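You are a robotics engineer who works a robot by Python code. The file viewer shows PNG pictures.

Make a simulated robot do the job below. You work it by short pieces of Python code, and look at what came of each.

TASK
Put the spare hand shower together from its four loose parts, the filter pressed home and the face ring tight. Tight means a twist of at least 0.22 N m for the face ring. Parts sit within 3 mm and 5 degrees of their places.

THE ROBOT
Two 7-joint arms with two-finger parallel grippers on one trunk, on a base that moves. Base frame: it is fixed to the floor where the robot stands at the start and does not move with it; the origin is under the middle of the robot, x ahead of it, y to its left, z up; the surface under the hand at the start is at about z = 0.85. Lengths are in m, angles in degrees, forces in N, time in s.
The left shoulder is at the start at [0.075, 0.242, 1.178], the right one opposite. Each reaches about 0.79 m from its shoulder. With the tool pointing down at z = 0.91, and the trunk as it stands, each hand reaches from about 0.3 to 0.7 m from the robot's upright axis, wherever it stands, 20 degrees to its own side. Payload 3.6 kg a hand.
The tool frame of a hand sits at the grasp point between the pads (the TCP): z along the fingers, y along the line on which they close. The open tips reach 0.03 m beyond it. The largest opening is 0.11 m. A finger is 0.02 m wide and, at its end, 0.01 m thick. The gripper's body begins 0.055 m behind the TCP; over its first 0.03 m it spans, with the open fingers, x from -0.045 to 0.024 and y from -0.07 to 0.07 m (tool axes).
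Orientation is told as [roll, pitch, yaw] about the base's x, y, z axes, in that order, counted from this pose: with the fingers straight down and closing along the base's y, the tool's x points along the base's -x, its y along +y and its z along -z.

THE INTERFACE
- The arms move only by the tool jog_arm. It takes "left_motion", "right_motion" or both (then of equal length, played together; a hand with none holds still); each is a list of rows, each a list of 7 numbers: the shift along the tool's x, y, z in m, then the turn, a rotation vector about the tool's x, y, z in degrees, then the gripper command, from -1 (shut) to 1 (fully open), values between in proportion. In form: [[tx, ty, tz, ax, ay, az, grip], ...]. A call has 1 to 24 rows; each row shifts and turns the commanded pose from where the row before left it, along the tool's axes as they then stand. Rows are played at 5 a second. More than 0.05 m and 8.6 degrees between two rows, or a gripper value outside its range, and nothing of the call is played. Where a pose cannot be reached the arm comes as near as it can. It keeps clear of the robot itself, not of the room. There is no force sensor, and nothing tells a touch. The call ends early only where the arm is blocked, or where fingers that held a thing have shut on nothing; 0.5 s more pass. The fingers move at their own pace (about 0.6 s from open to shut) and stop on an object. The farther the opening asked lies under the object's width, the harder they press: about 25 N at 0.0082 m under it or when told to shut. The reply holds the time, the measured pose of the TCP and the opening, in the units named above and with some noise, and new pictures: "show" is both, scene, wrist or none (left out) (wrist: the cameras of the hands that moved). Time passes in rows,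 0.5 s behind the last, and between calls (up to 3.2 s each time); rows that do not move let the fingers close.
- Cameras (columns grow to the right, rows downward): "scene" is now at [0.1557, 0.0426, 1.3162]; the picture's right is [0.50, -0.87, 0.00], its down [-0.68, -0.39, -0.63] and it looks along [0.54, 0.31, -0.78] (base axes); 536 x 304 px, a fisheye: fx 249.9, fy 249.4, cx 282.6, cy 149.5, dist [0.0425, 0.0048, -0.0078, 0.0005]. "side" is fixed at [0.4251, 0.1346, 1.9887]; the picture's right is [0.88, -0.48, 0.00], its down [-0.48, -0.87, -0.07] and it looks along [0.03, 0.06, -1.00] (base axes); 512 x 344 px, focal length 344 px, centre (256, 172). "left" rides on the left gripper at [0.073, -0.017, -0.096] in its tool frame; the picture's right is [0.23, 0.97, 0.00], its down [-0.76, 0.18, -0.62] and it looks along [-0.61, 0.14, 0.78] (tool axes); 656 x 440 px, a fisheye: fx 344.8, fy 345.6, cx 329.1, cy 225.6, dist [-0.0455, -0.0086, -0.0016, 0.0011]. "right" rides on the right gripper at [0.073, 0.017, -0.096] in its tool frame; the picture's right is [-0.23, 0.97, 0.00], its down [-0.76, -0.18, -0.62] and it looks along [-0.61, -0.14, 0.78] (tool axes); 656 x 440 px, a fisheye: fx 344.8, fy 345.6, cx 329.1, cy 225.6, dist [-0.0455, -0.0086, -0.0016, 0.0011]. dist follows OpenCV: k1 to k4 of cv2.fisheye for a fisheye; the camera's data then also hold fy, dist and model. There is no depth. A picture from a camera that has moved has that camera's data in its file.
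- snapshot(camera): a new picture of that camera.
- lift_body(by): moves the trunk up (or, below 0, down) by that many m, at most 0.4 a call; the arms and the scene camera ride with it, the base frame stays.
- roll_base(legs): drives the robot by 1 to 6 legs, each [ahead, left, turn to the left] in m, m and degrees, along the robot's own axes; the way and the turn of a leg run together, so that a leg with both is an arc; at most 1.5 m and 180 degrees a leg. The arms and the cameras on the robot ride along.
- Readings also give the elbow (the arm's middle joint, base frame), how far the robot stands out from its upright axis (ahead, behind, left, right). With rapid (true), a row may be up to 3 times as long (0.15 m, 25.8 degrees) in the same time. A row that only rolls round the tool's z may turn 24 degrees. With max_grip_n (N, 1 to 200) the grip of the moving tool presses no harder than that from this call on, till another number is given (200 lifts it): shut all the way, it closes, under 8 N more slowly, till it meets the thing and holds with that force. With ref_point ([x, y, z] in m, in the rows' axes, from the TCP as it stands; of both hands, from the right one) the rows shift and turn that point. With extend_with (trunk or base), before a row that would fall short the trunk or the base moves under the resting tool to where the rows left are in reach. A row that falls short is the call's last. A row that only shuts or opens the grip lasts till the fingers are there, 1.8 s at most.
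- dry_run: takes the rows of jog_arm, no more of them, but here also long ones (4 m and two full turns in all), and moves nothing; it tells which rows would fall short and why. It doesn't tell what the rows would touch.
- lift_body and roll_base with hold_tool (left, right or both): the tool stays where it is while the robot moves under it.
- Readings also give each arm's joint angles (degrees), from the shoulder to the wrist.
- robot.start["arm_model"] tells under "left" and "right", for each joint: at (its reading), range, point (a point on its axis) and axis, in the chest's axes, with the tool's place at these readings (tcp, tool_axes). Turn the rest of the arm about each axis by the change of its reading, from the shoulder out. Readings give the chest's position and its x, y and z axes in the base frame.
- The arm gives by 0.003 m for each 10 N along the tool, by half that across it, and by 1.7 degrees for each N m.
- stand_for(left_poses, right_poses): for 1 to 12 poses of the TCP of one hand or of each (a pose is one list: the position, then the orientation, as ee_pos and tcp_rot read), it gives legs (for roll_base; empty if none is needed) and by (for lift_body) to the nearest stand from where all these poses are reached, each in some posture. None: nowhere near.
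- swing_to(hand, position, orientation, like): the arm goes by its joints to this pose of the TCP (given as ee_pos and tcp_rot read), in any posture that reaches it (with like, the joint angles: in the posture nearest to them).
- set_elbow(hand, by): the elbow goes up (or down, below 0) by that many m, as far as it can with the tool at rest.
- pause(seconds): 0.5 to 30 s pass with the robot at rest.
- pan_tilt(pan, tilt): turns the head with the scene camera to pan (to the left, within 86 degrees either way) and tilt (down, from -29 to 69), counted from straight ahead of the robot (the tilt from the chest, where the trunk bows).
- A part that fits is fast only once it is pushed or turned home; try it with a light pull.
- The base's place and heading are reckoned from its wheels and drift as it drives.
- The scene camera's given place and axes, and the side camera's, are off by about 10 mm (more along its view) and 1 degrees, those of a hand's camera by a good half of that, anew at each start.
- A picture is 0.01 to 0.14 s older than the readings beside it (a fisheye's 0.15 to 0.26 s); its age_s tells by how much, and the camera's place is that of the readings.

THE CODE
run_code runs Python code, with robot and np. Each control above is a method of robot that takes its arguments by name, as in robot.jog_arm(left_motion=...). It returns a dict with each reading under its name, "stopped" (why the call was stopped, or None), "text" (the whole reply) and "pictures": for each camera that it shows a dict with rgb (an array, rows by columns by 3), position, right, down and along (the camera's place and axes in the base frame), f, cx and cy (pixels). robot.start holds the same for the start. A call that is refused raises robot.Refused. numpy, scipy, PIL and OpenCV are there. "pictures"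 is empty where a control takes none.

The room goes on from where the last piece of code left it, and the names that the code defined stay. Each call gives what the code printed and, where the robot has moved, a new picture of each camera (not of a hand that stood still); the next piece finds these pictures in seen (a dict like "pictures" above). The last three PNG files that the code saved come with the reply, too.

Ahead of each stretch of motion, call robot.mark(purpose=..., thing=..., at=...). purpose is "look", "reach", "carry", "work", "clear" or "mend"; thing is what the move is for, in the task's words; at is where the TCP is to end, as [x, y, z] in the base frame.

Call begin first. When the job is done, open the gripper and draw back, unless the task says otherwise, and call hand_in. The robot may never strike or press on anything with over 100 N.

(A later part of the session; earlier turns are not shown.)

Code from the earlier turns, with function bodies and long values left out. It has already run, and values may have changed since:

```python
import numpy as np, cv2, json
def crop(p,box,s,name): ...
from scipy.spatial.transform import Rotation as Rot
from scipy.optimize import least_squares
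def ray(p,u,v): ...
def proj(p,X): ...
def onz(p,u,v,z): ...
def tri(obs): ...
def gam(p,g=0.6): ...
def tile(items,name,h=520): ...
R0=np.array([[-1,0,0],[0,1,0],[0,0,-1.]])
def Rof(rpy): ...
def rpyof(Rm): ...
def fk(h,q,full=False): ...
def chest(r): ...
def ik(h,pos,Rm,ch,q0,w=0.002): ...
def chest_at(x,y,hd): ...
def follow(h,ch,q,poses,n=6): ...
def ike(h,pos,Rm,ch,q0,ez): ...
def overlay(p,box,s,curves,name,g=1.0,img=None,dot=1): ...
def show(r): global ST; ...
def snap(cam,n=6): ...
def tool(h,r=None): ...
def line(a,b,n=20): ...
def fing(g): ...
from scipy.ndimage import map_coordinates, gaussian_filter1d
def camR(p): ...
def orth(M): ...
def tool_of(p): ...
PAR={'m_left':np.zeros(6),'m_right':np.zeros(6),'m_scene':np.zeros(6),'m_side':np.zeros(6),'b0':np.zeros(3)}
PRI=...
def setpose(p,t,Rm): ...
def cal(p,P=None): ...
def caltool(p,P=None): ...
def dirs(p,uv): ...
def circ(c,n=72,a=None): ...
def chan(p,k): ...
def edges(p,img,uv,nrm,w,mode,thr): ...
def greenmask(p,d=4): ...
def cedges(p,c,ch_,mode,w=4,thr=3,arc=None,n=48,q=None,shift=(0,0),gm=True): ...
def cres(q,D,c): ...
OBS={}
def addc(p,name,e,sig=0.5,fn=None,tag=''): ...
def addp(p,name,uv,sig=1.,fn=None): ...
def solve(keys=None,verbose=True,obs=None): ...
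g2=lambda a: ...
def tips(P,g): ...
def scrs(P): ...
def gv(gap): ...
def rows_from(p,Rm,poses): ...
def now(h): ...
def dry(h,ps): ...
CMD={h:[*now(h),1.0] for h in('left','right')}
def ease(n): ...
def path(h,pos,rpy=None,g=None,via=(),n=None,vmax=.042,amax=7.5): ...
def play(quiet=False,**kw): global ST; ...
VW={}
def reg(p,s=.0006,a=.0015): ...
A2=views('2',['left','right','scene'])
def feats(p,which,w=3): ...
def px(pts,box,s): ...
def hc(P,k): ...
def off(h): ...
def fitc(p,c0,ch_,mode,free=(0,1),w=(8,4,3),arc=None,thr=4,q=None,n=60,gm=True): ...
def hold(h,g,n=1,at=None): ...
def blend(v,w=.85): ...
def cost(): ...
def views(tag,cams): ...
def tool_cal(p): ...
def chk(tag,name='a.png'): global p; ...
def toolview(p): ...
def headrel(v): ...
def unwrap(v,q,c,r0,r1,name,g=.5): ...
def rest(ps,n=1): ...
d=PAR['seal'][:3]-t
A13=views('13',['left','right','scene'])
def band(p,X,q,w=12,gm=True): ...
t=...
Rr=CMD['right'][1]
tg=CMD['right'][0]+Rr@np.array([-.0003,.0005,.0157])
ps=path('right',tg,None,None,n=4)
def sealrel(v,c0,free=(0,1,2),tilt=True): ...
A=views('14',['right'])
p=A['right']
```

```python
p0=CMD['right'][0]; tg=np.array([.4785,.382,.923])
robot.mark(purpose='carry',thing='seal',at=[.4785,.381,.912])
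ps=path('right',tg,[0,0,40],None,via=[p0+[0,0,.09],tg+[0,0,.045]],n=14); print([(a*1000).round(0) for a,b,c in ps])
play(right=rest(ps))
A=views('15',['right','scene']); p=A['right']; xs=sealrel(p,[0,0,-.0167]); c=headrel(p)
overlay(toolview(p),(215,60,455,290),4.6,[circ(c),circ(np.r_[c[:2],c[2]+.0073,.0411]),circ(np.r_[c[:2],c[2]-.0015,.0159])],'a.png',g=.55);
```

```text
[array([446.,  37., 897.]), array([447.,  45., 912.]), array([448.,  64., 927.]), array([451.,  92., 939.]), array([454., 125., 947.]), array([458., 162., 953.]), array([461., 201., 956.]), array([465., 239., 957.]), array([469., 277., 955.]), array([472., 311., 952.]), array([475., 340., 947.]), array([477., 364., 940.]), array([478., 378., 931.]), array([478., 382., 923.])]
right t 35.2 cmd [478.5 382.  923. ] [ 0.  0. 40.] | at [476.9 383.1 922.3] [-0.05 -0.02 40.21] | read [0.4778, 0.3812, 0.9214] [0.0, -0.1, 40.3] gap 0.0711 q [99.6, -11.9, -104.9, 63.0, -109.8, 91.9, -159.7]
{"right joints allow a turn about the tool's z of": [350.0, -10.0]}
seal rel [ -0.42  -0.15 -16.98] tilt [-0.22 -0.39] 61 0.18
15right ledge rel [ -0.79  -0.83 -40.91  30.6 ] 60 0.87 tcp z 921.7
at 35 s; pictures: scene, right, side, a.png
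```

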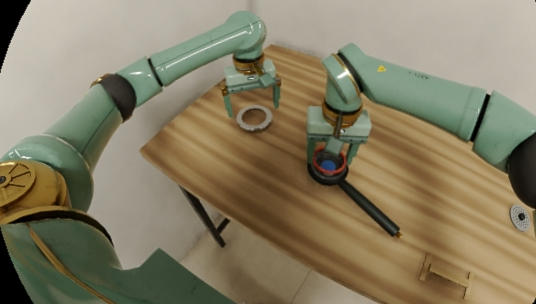

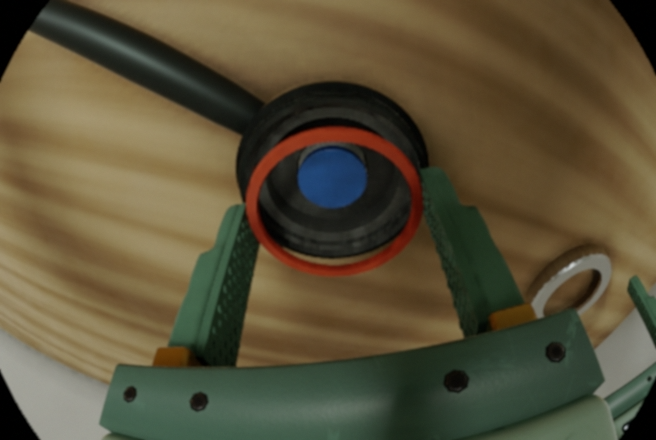

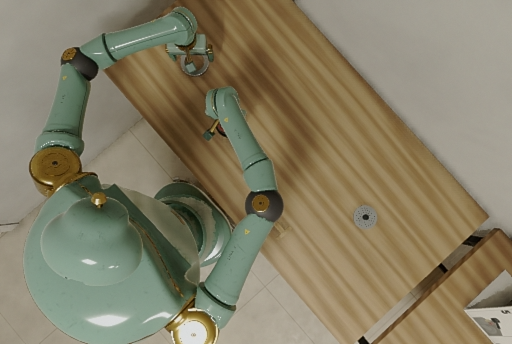

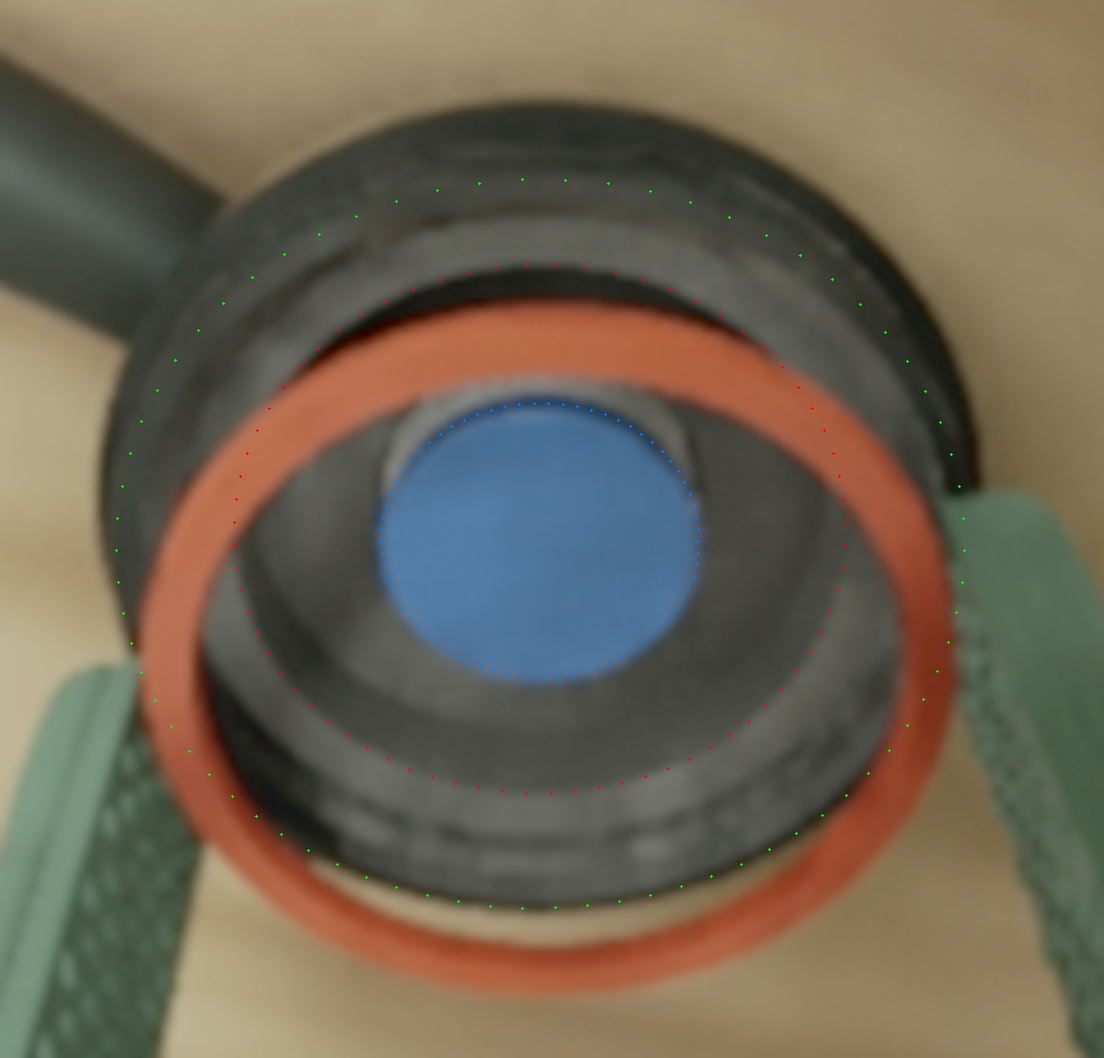

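```python
HF={'ledN':[0,.0306,'lum','rise',(100,260),.5],'ledF':[0,.0306,'lum','rise',(-80,80),.4],'rim':[.0073,.0411,'lum','rise',(-45,45),3],'body':[-.012,.044,'lum','rise',(85,275),5],'fil':[-.0012,.0159,'blue','fall',(-100,100),3]}
def occl(v,d=4):
    f=v['f64']; red=cv2.dilate(((f[...,0]>1.9*f[...,1])&(f[...,0]>70)).astype(np.uint8),np.ones((2*d+1,2*d+1),np.uint8))>0
    g=((f[...,1]>f[...,0]*1.25+4)&(f[...,1]>f[...,2]*1.15)).astype(np.uint8); g=cv2.morphologyEx(g,cv2.MORPH_OPEN,np.ones((3,3),np.uint8))
    return red|(cv2.dilate(g,np.ones((2*d+3,2*d+3),np.uint8))>0)
def hedges(v,q,c,keys,w,extra=None):
    m=occl(v); o={}
    if extra is not None: m=m|extra
    for k in keys:
        dz,r_,ch_,mo,arc,thr=HF[k]; e=cedges(v,np.r_[c[:2],c[2]+dz,r_],ch_,mo,w,thr,arc,50,q=q,gm=False)
        e=e[~m[e[:,1].round().astype(int),e[:,0].round().astype(int)]]
        if len(e)>3: o[k]=dirs(v,e)
    return o
vs=[VW[k] for k in('11left','10left','15right')]; cs=[headrel(v)[:3] for v in vs]
for it in range(2):
    E=[hedges(v,toolview(v),c,HF,5-2*it) for v,c in zip(vs,cs)]
    def f(x):
        G={'ledN':(0,.0306),'ledF':(0,.0306),'rim':x[9:11],'body':x[11:13],'fil':x[13:15]}
        return np.concatenate([cres(toolview(v),D,np.r_[x[3*i:3*i+2],x[3*i+2]+G[k][0],G[k][1]]) for i,v in enumerate(vs) for k,D in E[i].items()]+[[(x[10]-.0412)*3000]])
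    s=least_squares(f,np.r_[np.ravel(cs),HF['rim'][:2],HF['body'][:2],HF['fil'][:2]],x_scale=.001,loss='cauchy',f_scale=.4); x=s.x
    cs=list(x[:9].reshape(3,3)); HF['rim'][:2]=x[9:11]; HF['body'][:2]=x[11:13]; HF['fil'][:2]=x[13:15]
print((x*1000).round(2),np.median(abs(s.fun)),[{k:len(d) for k,d in e.items()} for e in E])
def headfit(v,c,keys=tuple(HF),q=None,extra=None,ws=(6,3)):
    q=q or toolview(v); c=np.array(c[:3],float)
    for w in ws:
        E=hedges(v,q,c,keys,w,extra)
        s=least_squares(lambda x:np.concatenate([cres(q,D,np.r_[x[:2],x[2]+HF[k][0],HF[k][1]]) for k,D in E.items()]),c,x_scale=.001,loss='cauchy',f_scale=.4); c=s.x
    print('head ledge',(c*1000).round(2),{k:len(d) for k,d in E.items()},np.median(abs(s.fun)).round(2)); return c
c=headfit(p,cs[2])
```

```text
11left ledge rel [ -0.71  -0.83 -37.16  30.6 ] 70 0.18 tcp z 925.8
10left ledge rel [ -0.21   0.13 -11.58  30.6 ] 70 0.14 tcp z 897.5
15right ledge rel [ -0.79  -0.83 -40.91  30.6 ] 60 0.87 tcp z 921.7
[ -0.72  -0.8  -37.12  -0.2    0.15 -11.65  -0.77  -0.82 -40.89   7.94  41.27  -2.86  45.57  -0.44  15.74] 0.1198237972607413 [{'ledN': 49, 'ledF': 24, 'rim': 36, 'body': 44, 'fil': 50}, {'ledN': 48, 'ledF': 20, 'rim': 31, 'body': 42, 'fil': 29}, {'ledN': 20, 'ledF': 50, 'rim': 22, 'body': 40, 'fil': 50}]
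head ledge [ -0.77  -0.82 -40.89] {'ledN': 21, 'ledF': 50, 'rim': 22, 'body': 40, 'fil': 50} 0.13
at 35 s; pictures: none, as the robot has not moved
```

```python
Rr=CMD['right'][1]; tg=CMD['right'][0]+Rr@R0@np.array([-.00035,-.00067,-.0100])
play(right=rest(path('right',tg,None,None,n=4)))
A=views('16',['right']); p=A['right']; xs=sealrel(p,[0,0,-.0167]); c=headfit(p,[-.0004,-.0002,-.0309])
def ovh(p,c,name='a.png',box=(205,60,465,300)): overlay(toolview(p),box,4.4,[circ(np.r_[c[:2],c[2]+HF[k][0],HF[k][1]]) for k in('ledN','rim','fil','body')],name,g=.55)
ovh(p,c)
```

```text
right t 36.3 cmd [478.7 381.3 913. ] [ 0.  0. 40.] | at [479.4 382.3 915.5] [-0.05 -0.15 40.33] | read [0.4791, 0.3817, 0.9147] [0.0, -0.2, 40.3] gap 0.0711 q [98.8, -11.7, -105.2, 62.9, -110.2, 91.0, -159.4]
{"right joints allow a turn about the tool's z of": [350.0, -10.0]}
seal rel [ -0.59  -0.06 -16.66] tilt [0.2  0.19] 59 0.18
head ledge [ -2.07   0.31 -31.75] {'ledN': 5, 'ledF': 45, 'body': 39, 'fil': 50} 0.12
at 36 s; pictures: scene, right, side, a.png
```

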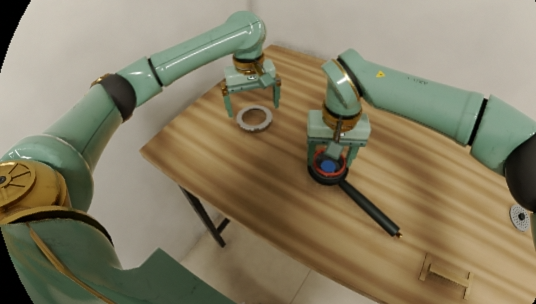

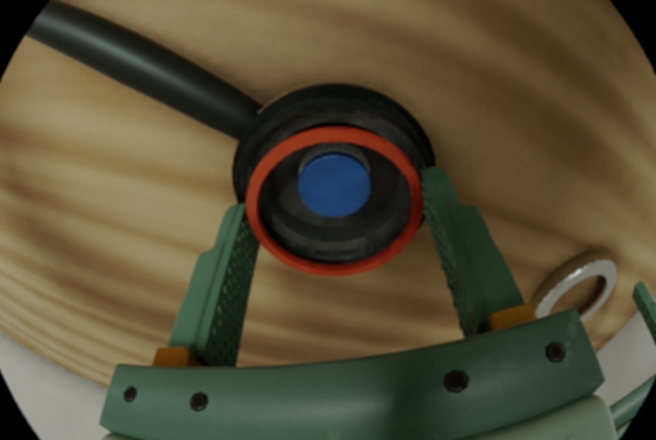

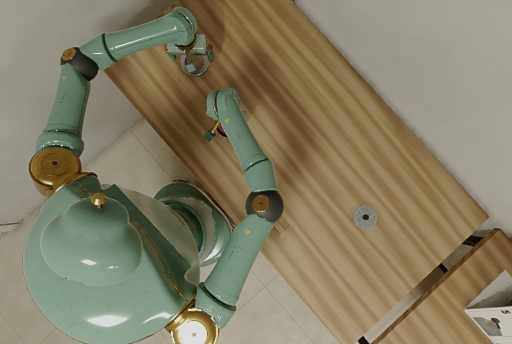

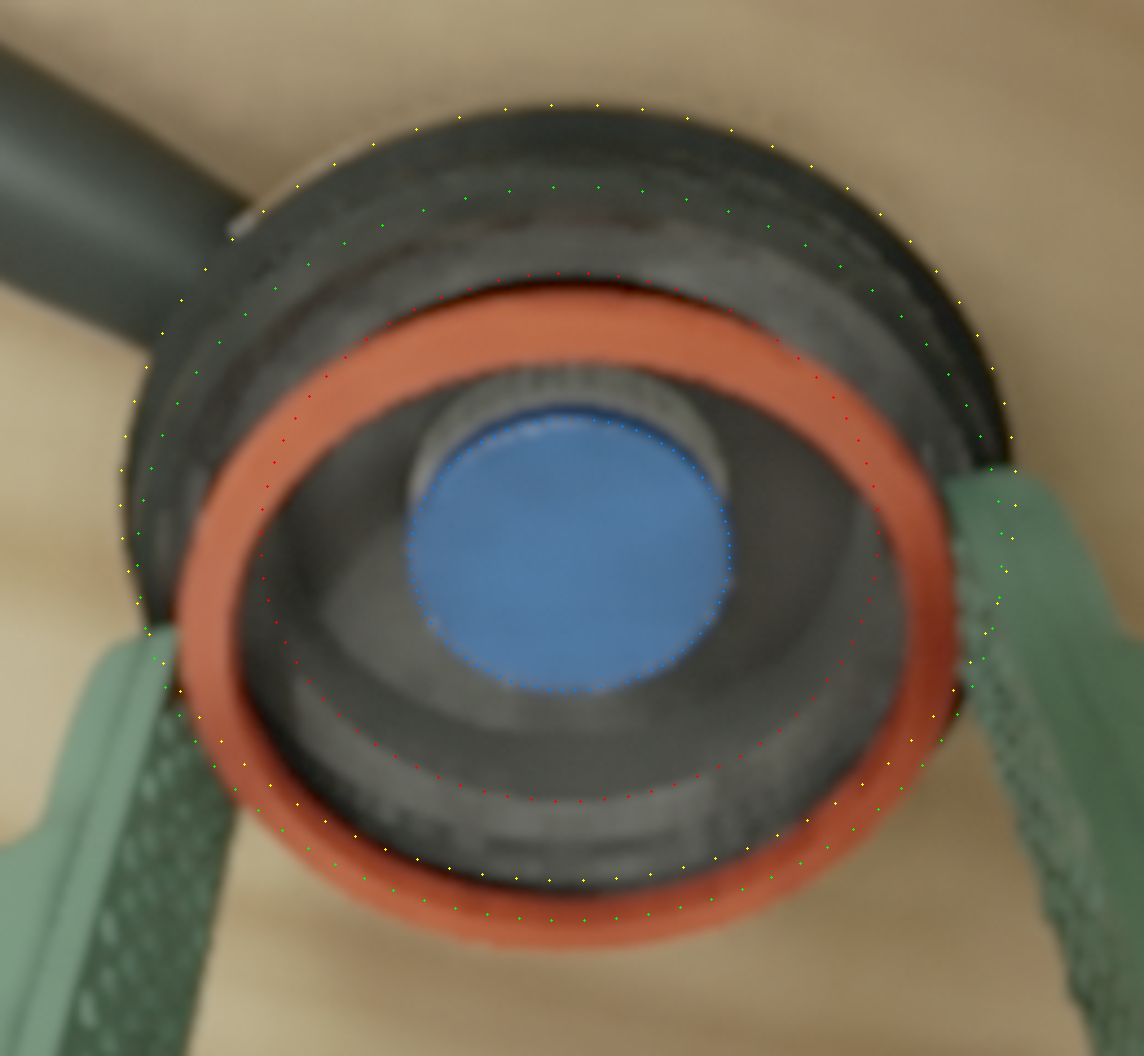

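```python
v15=VW['15right']; v16=p
def align(va,vb,c,rmax=.047,dz=.0,rmin=0):
    # shift of the head between two views, by its picture (plane at height c[2]+dz)
    qa,qb=toolview(va),toolview(vb); g=np.mgrid[-rmax:rmax:.0005,-rmax:rmax:.0005].reshape(2,-1).T; r_=np.hypot(*g.T); g=g[(r_<rmax)&(r_>=rmin)]
    X=np.c_[g+c[:2],np.full(len(g),c[2]+dz)]
    def hp(v): 
        L_=np.log(v['f64']+8); return [cv2.GaussianBlur(L_[...,k],(0,0),.8)-cv2.GaussianBlur(L_[...,k],(0,0),2.) for k in range(3)]
    Ia,Ib=hp(va),hp(vb); ua=proj(qa,X); d=np.array([0,0,.008])
    for it in range(2):
        ub=proj(qb,X+d); ok=~occl(va,7)[ua[:,1].round().astype(int),ua[:,0].round().astype(int)]&~occl(vb,7)[ub[:,1].round().astype(int),ub[:,0].round().astype(int)]
        a=np.concatenate([map_coordinates(I,ua[ok].T[::-1],order=1) for I in Ia])
        s=least_squares(lambda d:np.concatenate([map_coordinates(I,proj(qb,X[ok]+d).T[::-1],order=1) for I in Ib])-a,d,x_scale=.001,loss='soft_l1',f_scale=.02,diff_step=None); d=s.x
    return d
print(align(v15,v16,cs[2],.049,-.002)*1000)
for v,c0 in((v15,cs[2]),(v16,[-.0007,0,-.034])):
    for ks in(('body','fil'),('body','ledF'),('body','fil','ledF')): headfit(v,c0,ks)
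    fitc(v,PAR['ring'],'grey','rise',free=(2,),arc=(100,260),w=(6,3)); print(tool_of(v)[0])
```

```text
[-1.37816083  1.13621919  9.32563346]
head ledge [ -0.74  -0.82 -40.95] {'body': 40, 'fil': 50} 0.14
head ledge [ -0.74  -0.83 -40.99] {'body': 40, 'ledF': 50} 0.13
head ledge [ -0.75  -0.83 -40.95] {'body': 40, 'fil': 50, 'ledF': 50} 0.13
fit [479.51 622.75 870.28  33.64] n 58 rms 0.44
[0.47754268 0.38176746 0.92168351]
head ledge [ -2.09   0.32 -31.71] {'body': 39, 'fil': 50} 0.11
head ledge [ -2.09   0.31 -31.77] {'body': 39, 'ledF': 45} 0.17
head ledge [ -2.09   0.31 -31.74] {'body': 39, 'fil': 50, 'ledF': 45} 0.12
fit [479.51 622.75 872.38  33.64] n 49 rms 0.31
[0.4791972  0.38187209 0.9149408 ]
at 36 s; pictures: none, as the robot has not moved
```

```python
tg=CMD['right'][0]+Rr@R0@np.array([-.0015,.0004,-.0016])
play(right=rest(path('right',tg,None,None,n=2)))
A=views('17',['right']); p=A['right']; xs=sealrel(p,[0,0,-.0167]); sealrel(p,[0,0,-.0167],tilt=False); c=headfit(p,[-.0006,-.0001,-.030],('body','fil','ledF'))
ovh(p,c)
```

```text
right t 37.0 cmd [477.3 380.6 911.4] [ 0.  0. 40.] | at [478.9 381.7 914.2] [-0.1  -0.31 40.17] | read [0.479, 0.3817, 0.9146] [0.0, -0.3, 40.3] gap 0.0711 q [98.8, -11.6, -105.2, 63.2, -110.3, 90.9, -159.2]
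{"right joints allow a turn about the tool's z of": [350.0, -10.0]}
seal rel [ -0.59  -0.06 -16.66] tilt [0.19 0.19] 59 0.18
seal rel [ -0.49  -0.07 -16.84] tilt [0. 0.] 59 0.2
head ledge [ -2.1    0.31 -31.71] {'body': 39, 'fil': 50, 'ledF': 44} 0.11
at 37 s; pictures: scene, side, a.png
```

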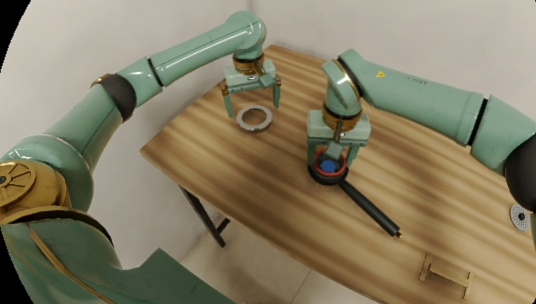

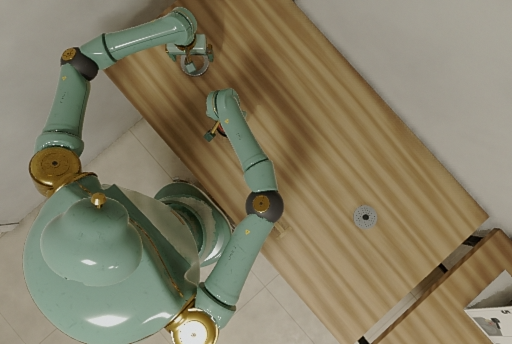

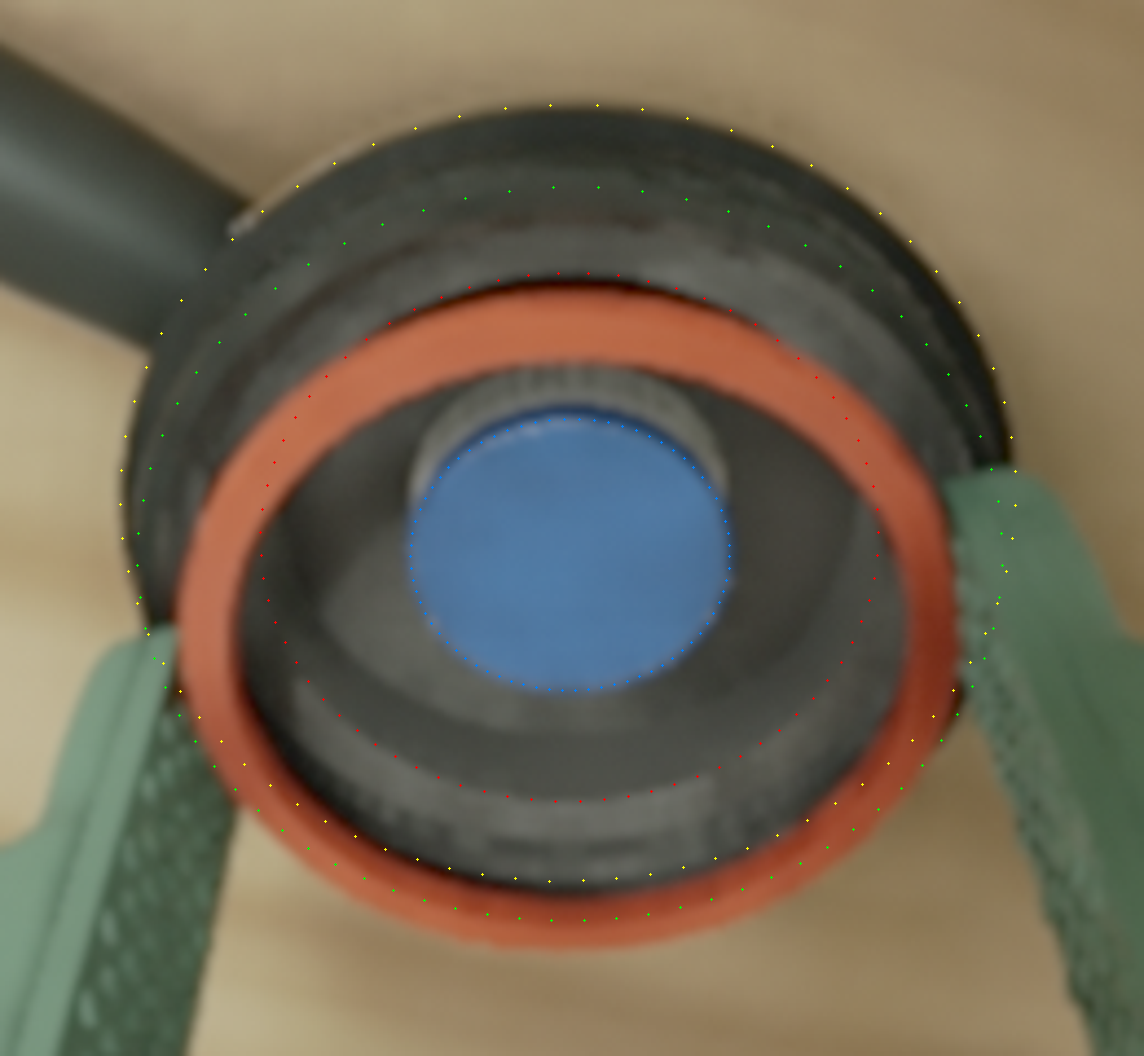

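```python
tg=CMD['right'][0]+Rr@R0@np.array([.0003,0,.0036])
play(right=rest(path('right',tg,None,None,n=2),2))
A=views('18',['right']); p=A['right']; xs=sealrel(p,[0,0,-.0167]); c=headfit(p,[-.0006,-.0001,-.032],('body','fil','ledF'))
```

```text
right t 37.9 cmd [477.5 380.8 915. ] [ 0.  0. 40.] | at [478.8 381.1 914.3] [-0.05 -0.14 40.3 ] | read [0.4774, 0.3797, 0.9154] [-0.1, -0.1, 40.4] gap 0.0711 q [98.9, -11.6, -105.3, 63.4, -110.1, 91.1, -159.1]
{"right joints allow a turn about the tool's z of": [350.0, -10.0]}
seal rel [ -0.6   -0.05 -16.63] tilt [0.24 0.28] 59 0.18
head ledge [ -1.69   0.2  -31.74] {'body': 38, 'fil': 50, 'ledF': 45} 0.13
at 38 s; pictures: scene, side
```

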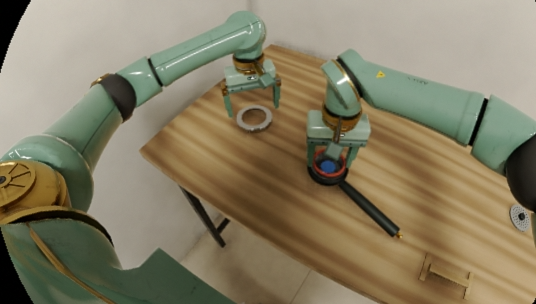

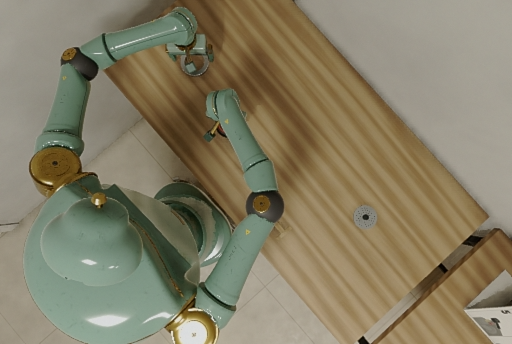

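```python
tg=CMD['right'][0]+Rr@R0@np.array([-.0003,0,.0013])
play(right=rest(path('right',tg,None,None,n=1),2))
A=views('19',['right']); p=A['right']; xs=sealrel(p,[0,0,-.0167]); c=headfit(p,[-.0006,-.0001,-.032],('body','fil','ledF'))
```

```text
right t 38.6 cmd [477.3 380.6 916.3] [ 0.  0. 40.] | at [476.9 380.3 915. ] [-0.04 -0.18 40.25] | read [0.478, 0.3801, 0.9158] [-0.1, -0.1, 40.4] gap 0.0711 q [99.0, -11.4, -105.2, 64.0, -110.2, 91.1, -158.8]
{"right joints allow a turn about the tool's z of": [350.0, -10.0]}
seal rel [ -0.6   -0.05 -16.62] tilt [0.26 0.31] 59 0.17
head ledge [ -1.33   0.12 -32.07] {'body': 38, 'fil': 50, 'ledF': 44} 0.12
at 39 s; pictures: scene, side
```

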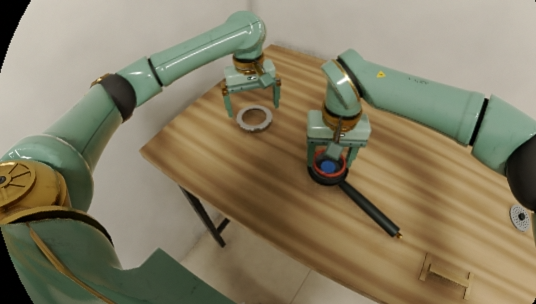

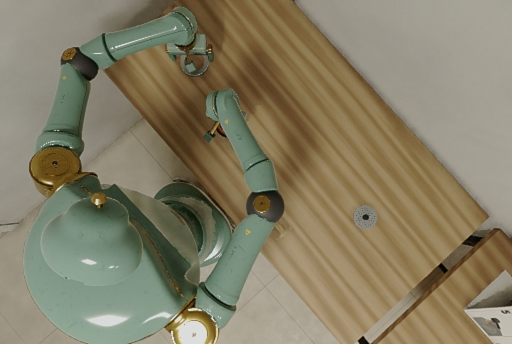

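```python
tg=CMD['right'][0]+Rr@R0@np.array([-.0005,.0001,0])
play(right=[(tg,Rr,-1)]*2+[(tg,Rr,gv(.0755))]*3)
A=views('20',['right']); p=A['right']; c=headfit(p,[-.0006,-.0001,-.032],('body','fil','rim')); xs=sealrel(p,c+[0,0,.002]); ovh(p,c)
```

```text
right t 39.9 cmd [476.8 380.4 916.3] [ 0.  0. 40.] | at [476.9 379.9 914.6] [-0.04 -0.15 40.22] | read [0.478, 0.3797, 0.9154] [-0.1, -0.1, 40.4] gap 0.075 q [99.0, -11.3, -105.2, 64.1, -110.2, 91.1, -158.7]
{"right joints allow a turn about the tool's z of": [350.0, -10.0]}
head ledge [ -0.46   0.47 -31.92] {'body': 39, 'fil': 50, 'rim': 50} 0.1
seal rel [ -0.08   0.08 -29.11] tilt [0.2  1.26] 72 0.14
at 40 s; pictures: scene, right, side, a.png
```

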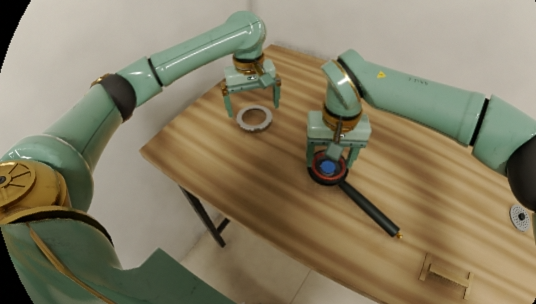

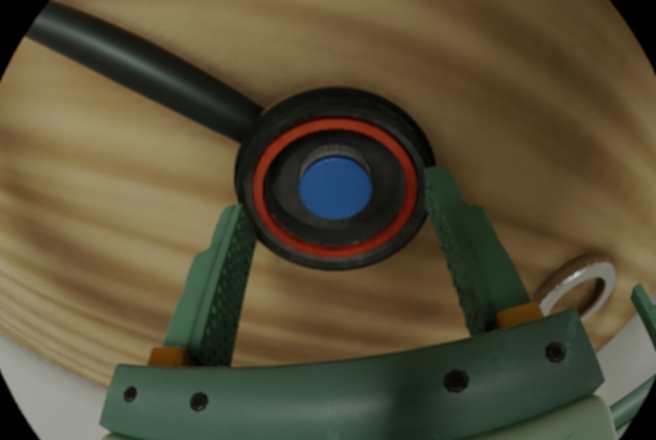

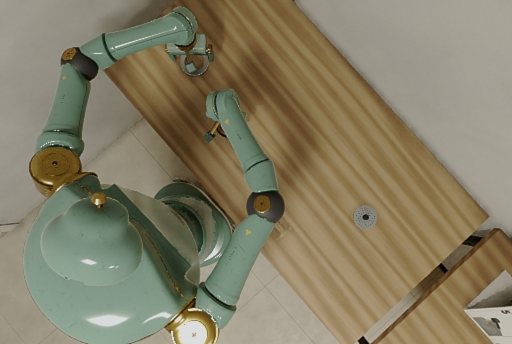

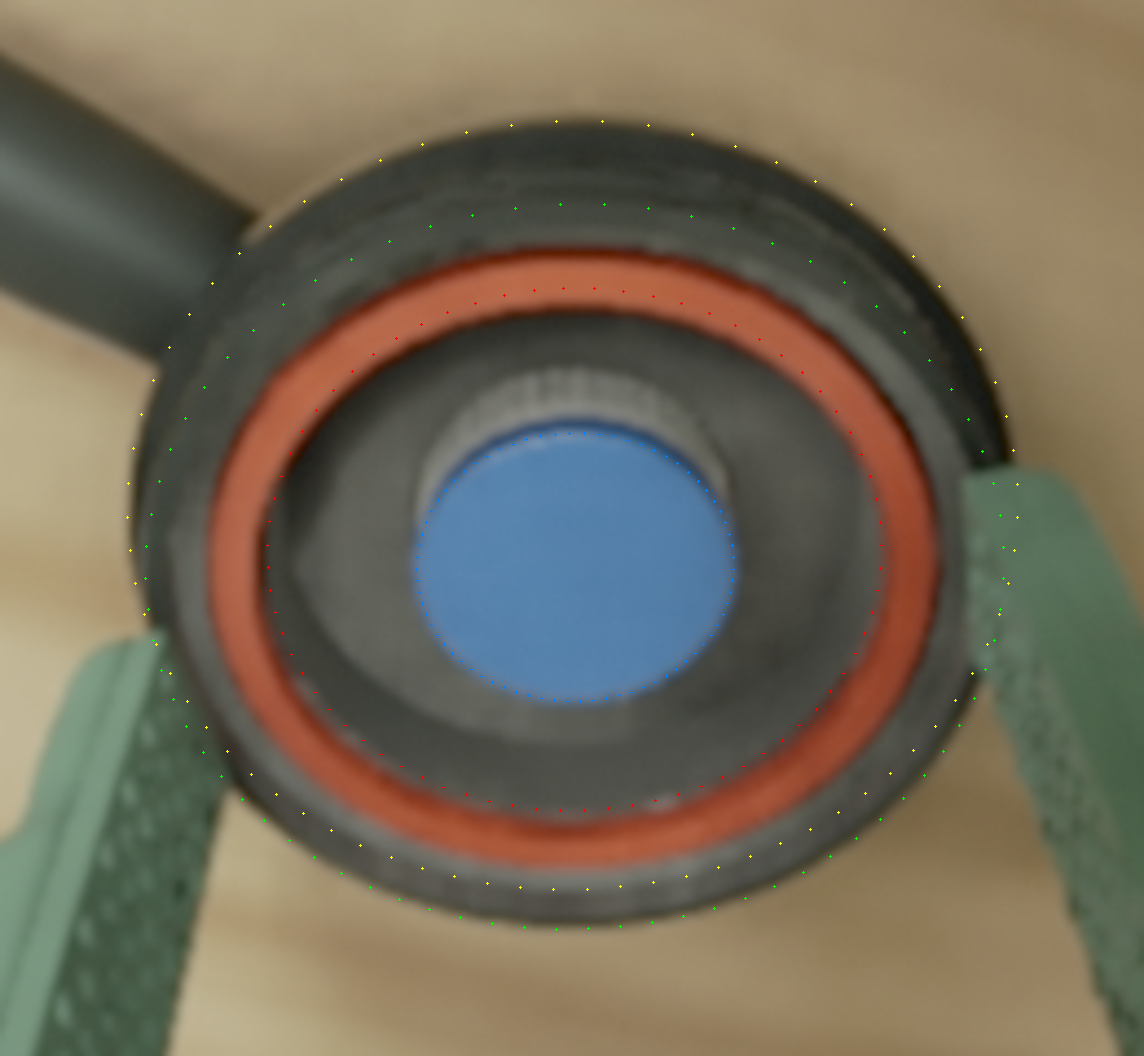

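```python
HEADCMD=CMD['right'][0]+Rr@R0@c; print('ledge in right cmd frame',HEADCMD)
p0=CMD['right'][0]; tg=np.array([.7150,-.106,.912])
robot.mark(purpose='reach',thing='spray plate',at=[.715,-.106,.888])
ps=path('right',tg,[0,0,-20],None,via=[p0+[0,0,.08],tg+[0,0,.06]],n=17)
ps=[(a,b,gv(np.interp(i,[2,11],[.0755,.045]))) for i,(a,b,_) in enumerate(ps)]
play(right=rest(ps))
A=views('21',['right','scene']); p=A['right']; A21=A
t,Rt=tool_of(p); q=toolview(p)
c=fitc(p,[0,0,PAR['plate'][2]-t[2],.0387],'grey','fall',free=(0,1,2),w=(12,5,3),arc=(-100,100),q=q)
overlay(q,(225,70,445,270),5,[circ(c)],'a.png',g=.6);
```

```text
ledge in right cmd frame [0.47615319 0.38042353 0.88437925]
right t 44.5 cmd [ 715. -106.  912.] [  0.   0. -20.] | at [ 715.1 -106.3  912.7] [ -0.14  -0.2  -19.81] | read [0.7151, -0.1065, 0.9116] [-0.2, -0.2, -19.7] gap 0.045 q [99.4, 46.2, -107.5, 59.4, -107.7, 90.0, -160.8]
{"right joints allow a turn about the tool's z of": [340.0, -10.0]}
fit [  0.41  -0.73 -48.76  38.7 ] n 36 rms 0.1
at 45 s; pictures: scene, right, side, a.png
```

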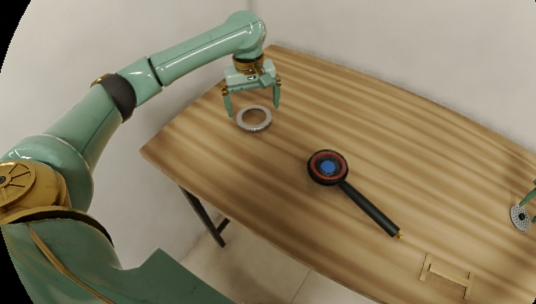

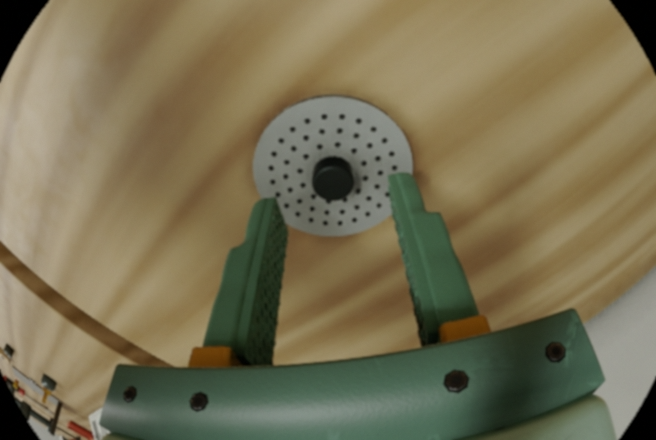

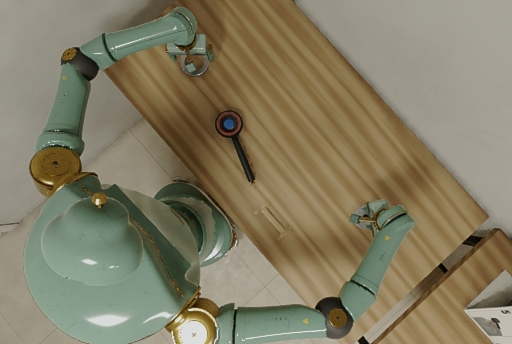

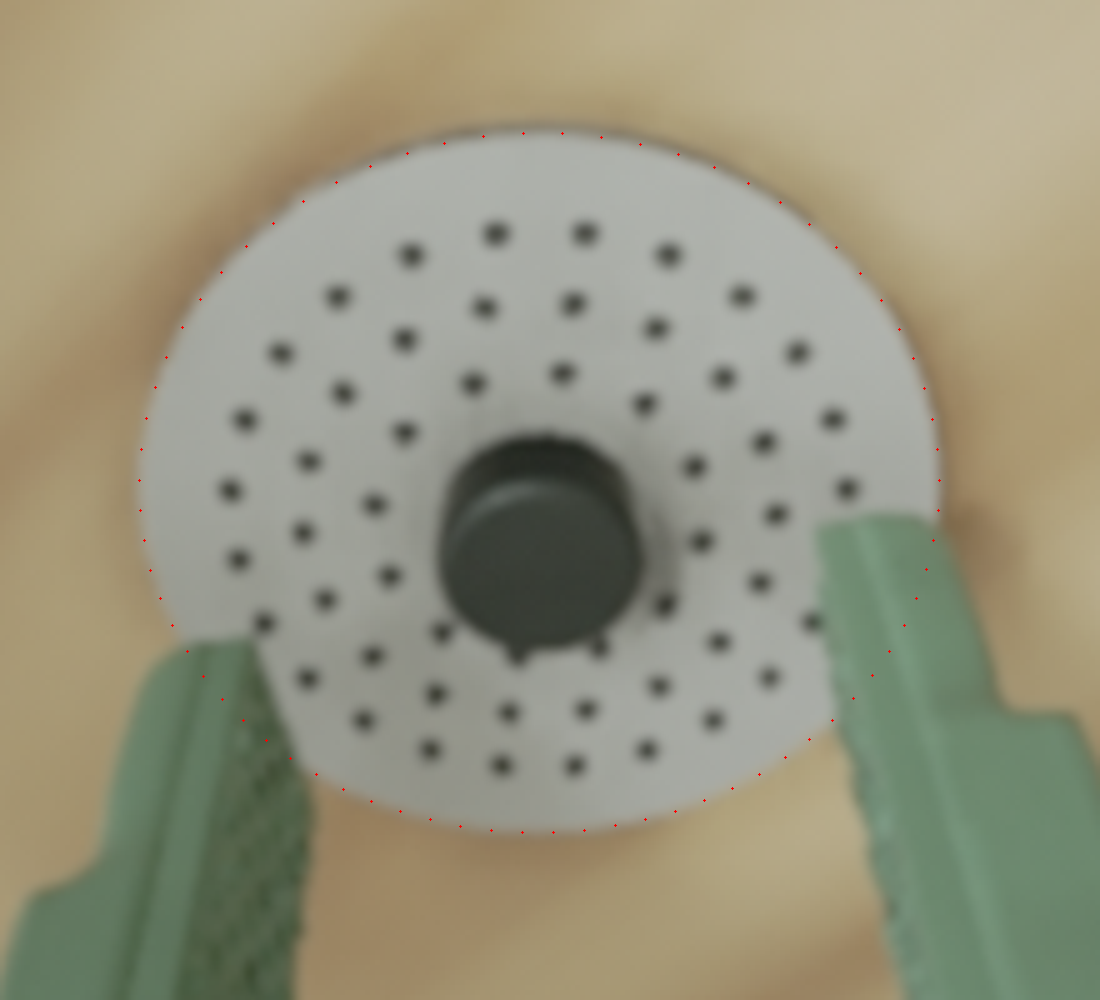

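```python
k=fitc(p,[c[0],c[1],c[2]+.010,.0093],'lum','rise',free=(2,3),w=(5,3),arc=(-100,100),q=q,gm=False)
Rr=CMD['right'][1]; tg=CMD['right'][0]+Rr@R0@np.array([c[0],c[1],c[2]+.0257])
robot.mark(purpose='reach',thing='spray plate',at=list(map(float,tg)))
ps=rest(path('right',tg,None,None,n=5))
play(right=ps+hold('right',-1,2,ps[-1]),max_grip_n=15)
A=views('22',['right']); p=A['right']; q=toolview(p)
cp_=fitc(p,[0,0,-.0257,.0387],'grey','fall',free=(0,1,2),w=(10,5,3),arc=(-180,180),q=q)
overlay(q,(215,90,455,300),4.5,[circ(cp_)],'a.png',g=.6);
```

```text
fit [  0.41  -0.73 -40.07   9.45] n 60 rms 0.78
right t 47.3 cmd [ 715.1 -106.8  888.9] [  0.   0. -20.] | at [ 715.1 -108.   890. ] [ -0.35   0.11 -19.74] | read [0.7156, -0.1076, 0.8895] [-0.3, 0.1, -19.7] gap 0.0188 q [96.4, 45.0, -107.0, 56.6, -106.8, 87.7, -161.2]
{"right joints allow a turn about the tool's z of": [340.0, -10.0]}
fit [  0.62   0.07 -27.28  38.7 ] n 45 rms 0.24
at 47 s; pictures: scene, right, side, a.png
```

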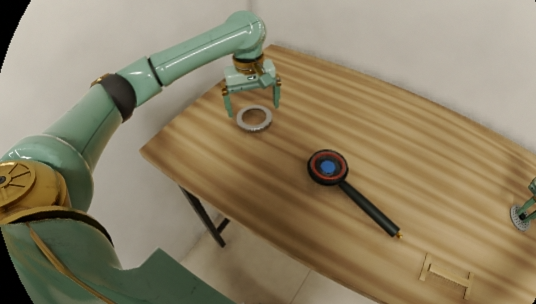

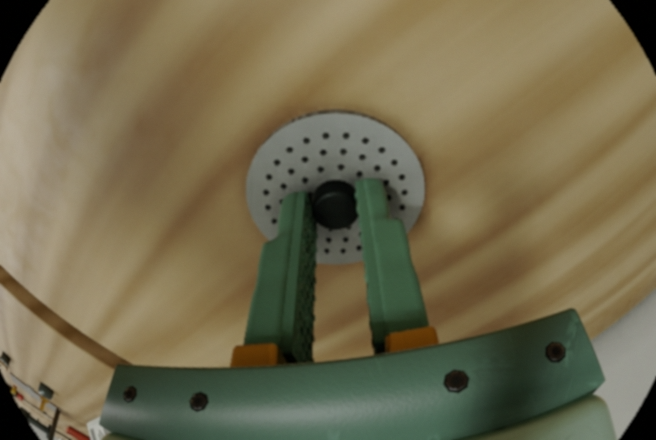

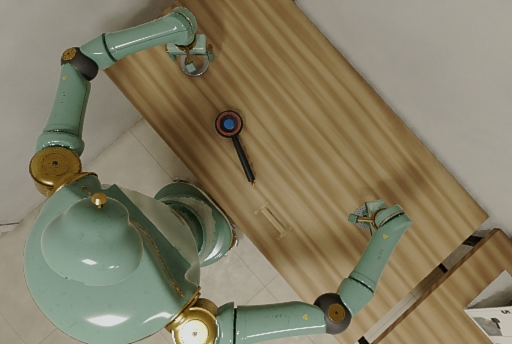

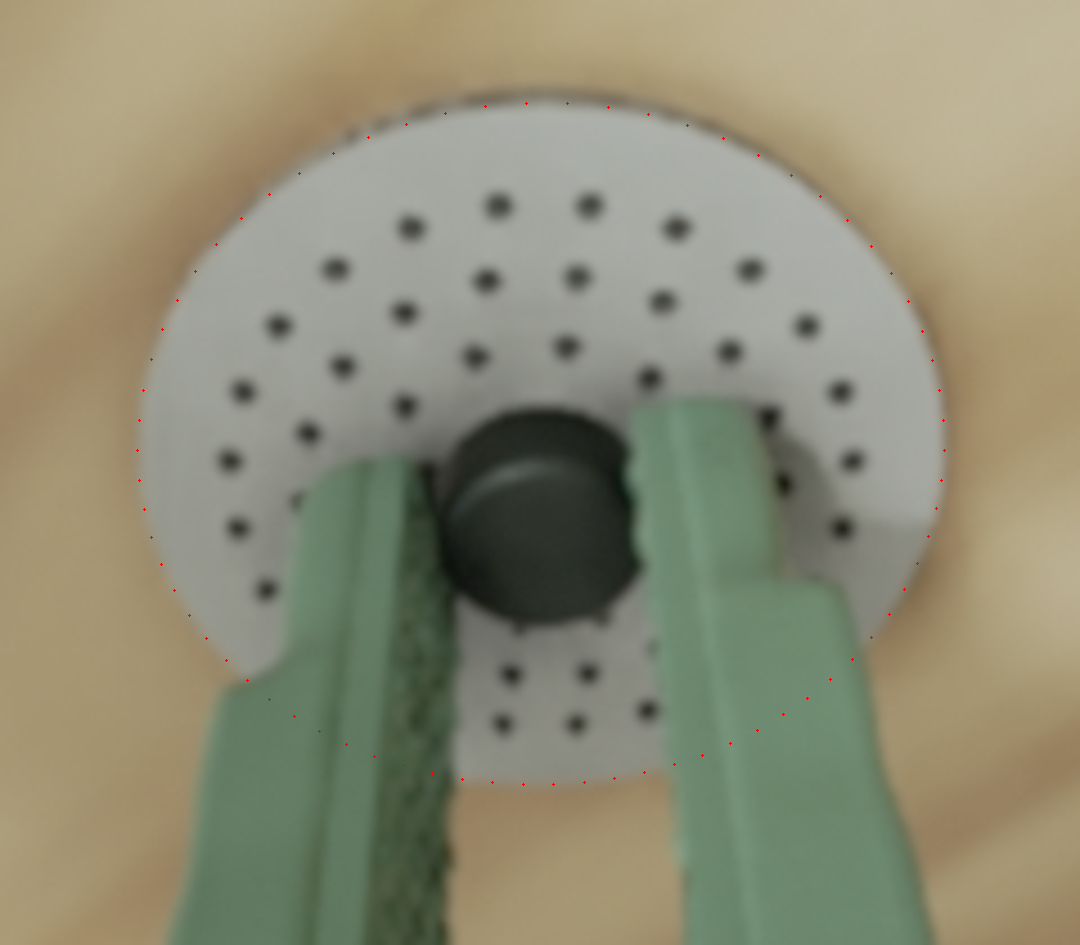

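```python
p0=CMD['right'][0]; tg=np.array([.4762,.3802,.932])
robot.mark(purpose='carry',thing='spray plate',at=[.4762,.3802,.919])
ps=path('right',tg,[0,0,40],None,via=[p0+[0,0,.10],tg+[0,0,.05]],n=19); print([(a*1000).round(0) for a,b,c in ps])
play(right=rest(ps,2))
A=views('23',['right','scene']); p=A['right']; q=toolview(p)
def dots(v,q,c):
    g=cv2.GaussianBlur(v['f64'].mean(2),(0,0),1.2); bg=cv2.medianBlur(g.astype(np.uint8),15).astype(float); d=(bg-g)/(bg+1)
    n,lab,st,ce=cv2.connectedComponentsWithStats((d>.25).astype(np.uint8)); o=[]; m=occl(v,3)
    for i in range(1,n):
        if 8<st[i,4]<70 and st[i,2]<11 and st[i,3]<11 and not m[int(ce[i,1]),int(ce[i,0])]:
            yy,xx=np.nonzero(lab==i); w=d[yy,xx]-.25; u=np.array([xx@w,yy@w])/w.sum()
            r_=np.linalg.norm(onz(q,*u,c[2])[:2]-c[:2])
            if .013<r_<.033: o.append([*u,r_])
    return np.array(o)
v=VW['21right']; o=dots(v,toolview(v),c); DR=np.array([o[(o[:,2]>a)&(o[:,2]<b),2].mean() for a,b in((.013,.019),(.019,.026),(.026,.033))]); print(DR)
def platefit(v,c0,q=None,tilt=True):
    q=q or toolview(v); o=dots(v,q,np.array(c0)); D=dirs(v,o[:,:2]); k=np.argmin(abs(o[:,2:3]-DR),1)
    def f(x):
        Rt=Rot.from_rotvec([x[3],x[4],0]).as_matrix(); q2=setpose(q,Rt.T@(q['position']-x[:3]),Rt.T@camR(q))
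        return np.concatenate([cres(q2,D[k==i],np.r_[0,0,0,DR[i]]) for i in range(3)]+[x[3:]*(0 if tilt else 1e4)])
    s=least_squares(f,np.r_[c0[:3],0,0],x_scale=.001,loss='cauchy',f_scale=.3); x=s.x
    print('plate',(x[:3]*1000).round(2),'tilt',np.degrees(x[3:]).round(2),len(o),np.median(abs(s.fun)).round(2)); return x
platefit(VW['21right'],c); platefit(VW['22right'],cp_); xp=platefit(p,cp_)
def platemask(v,x):
    m=np.zeros(v['rgb'].shape[:2],np.uint8); cv2.fillPoly(m,[proj(toolview(v),circ(np.r_[x[:3],.041])).round().astype(np.int32)],1); return m>0
ch_=headfit(p,[0,0,-.049],('body',),extra=platemask(p,xp),ws=(10,4))
overlay(q,(205,50,465,290),4.4,[circ(np.r_[ch_[:2],ch_[2]+HF[k][0],HF[k][1]]) for k in('rim','body')]+[circ(np.r_[ch_[:2],ch_[2]+.0025,.0334])],'a.png',g=.55);
```

```text
[array([ 715., -106.,  896.]), array([711., -99., 910.]), array([704., -84., 923.]), array([693., -61., 935.]), array([679., -33., 944.]), array([663.,  -1., 952.]), array([646.,  34., 958.]), array([628.,  71., 962.]), array([609., 110., 965.]), array([590., 149., 967.]), array([571., 188., 968.]), array([552., 225., 967.]), array([535., 261., 965.]), array([519., 293., 962.]), array([505., 322., 958.]), array([493., 346., 953.]), array([484., 365., 946.]), array([478., 377., 939.]), array([476., 380., 932.])]
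right t 51.6 cmd [476.2 380.2 932. ] [ 0.  0. 40.] | at [477.  378.4 931.4] [ 0.02 -0.02 40.18] | read [0.4771, 0.3777, 0.9326] [0.2, 0.0, 40.2] gap 0.0188 q [101.3, -10.9, -104.7, 65.0, -108.8, 92.2, -159.0]
{"right joints allow a turn about the tool's z of": [350.0, -10.0]}
[0.01575409 0.02275136 0.0296598 ]
plate [  0.53  -0.81 -48.76] tilt [ 0.1  -0.04] 52 0.06
plate [  0.68   0.01 -27.11] tilt [ 0.19 -0.2 ] 33 0.06
plate [  0.68   0.01 -27.09] tilt [ 0.19 -0.18] 32 0.06
head ledge [ -0.44   0.85 -49.15] {'body': 39} 0.18
at 52 s; pictures: scene, right, side, a.png
```

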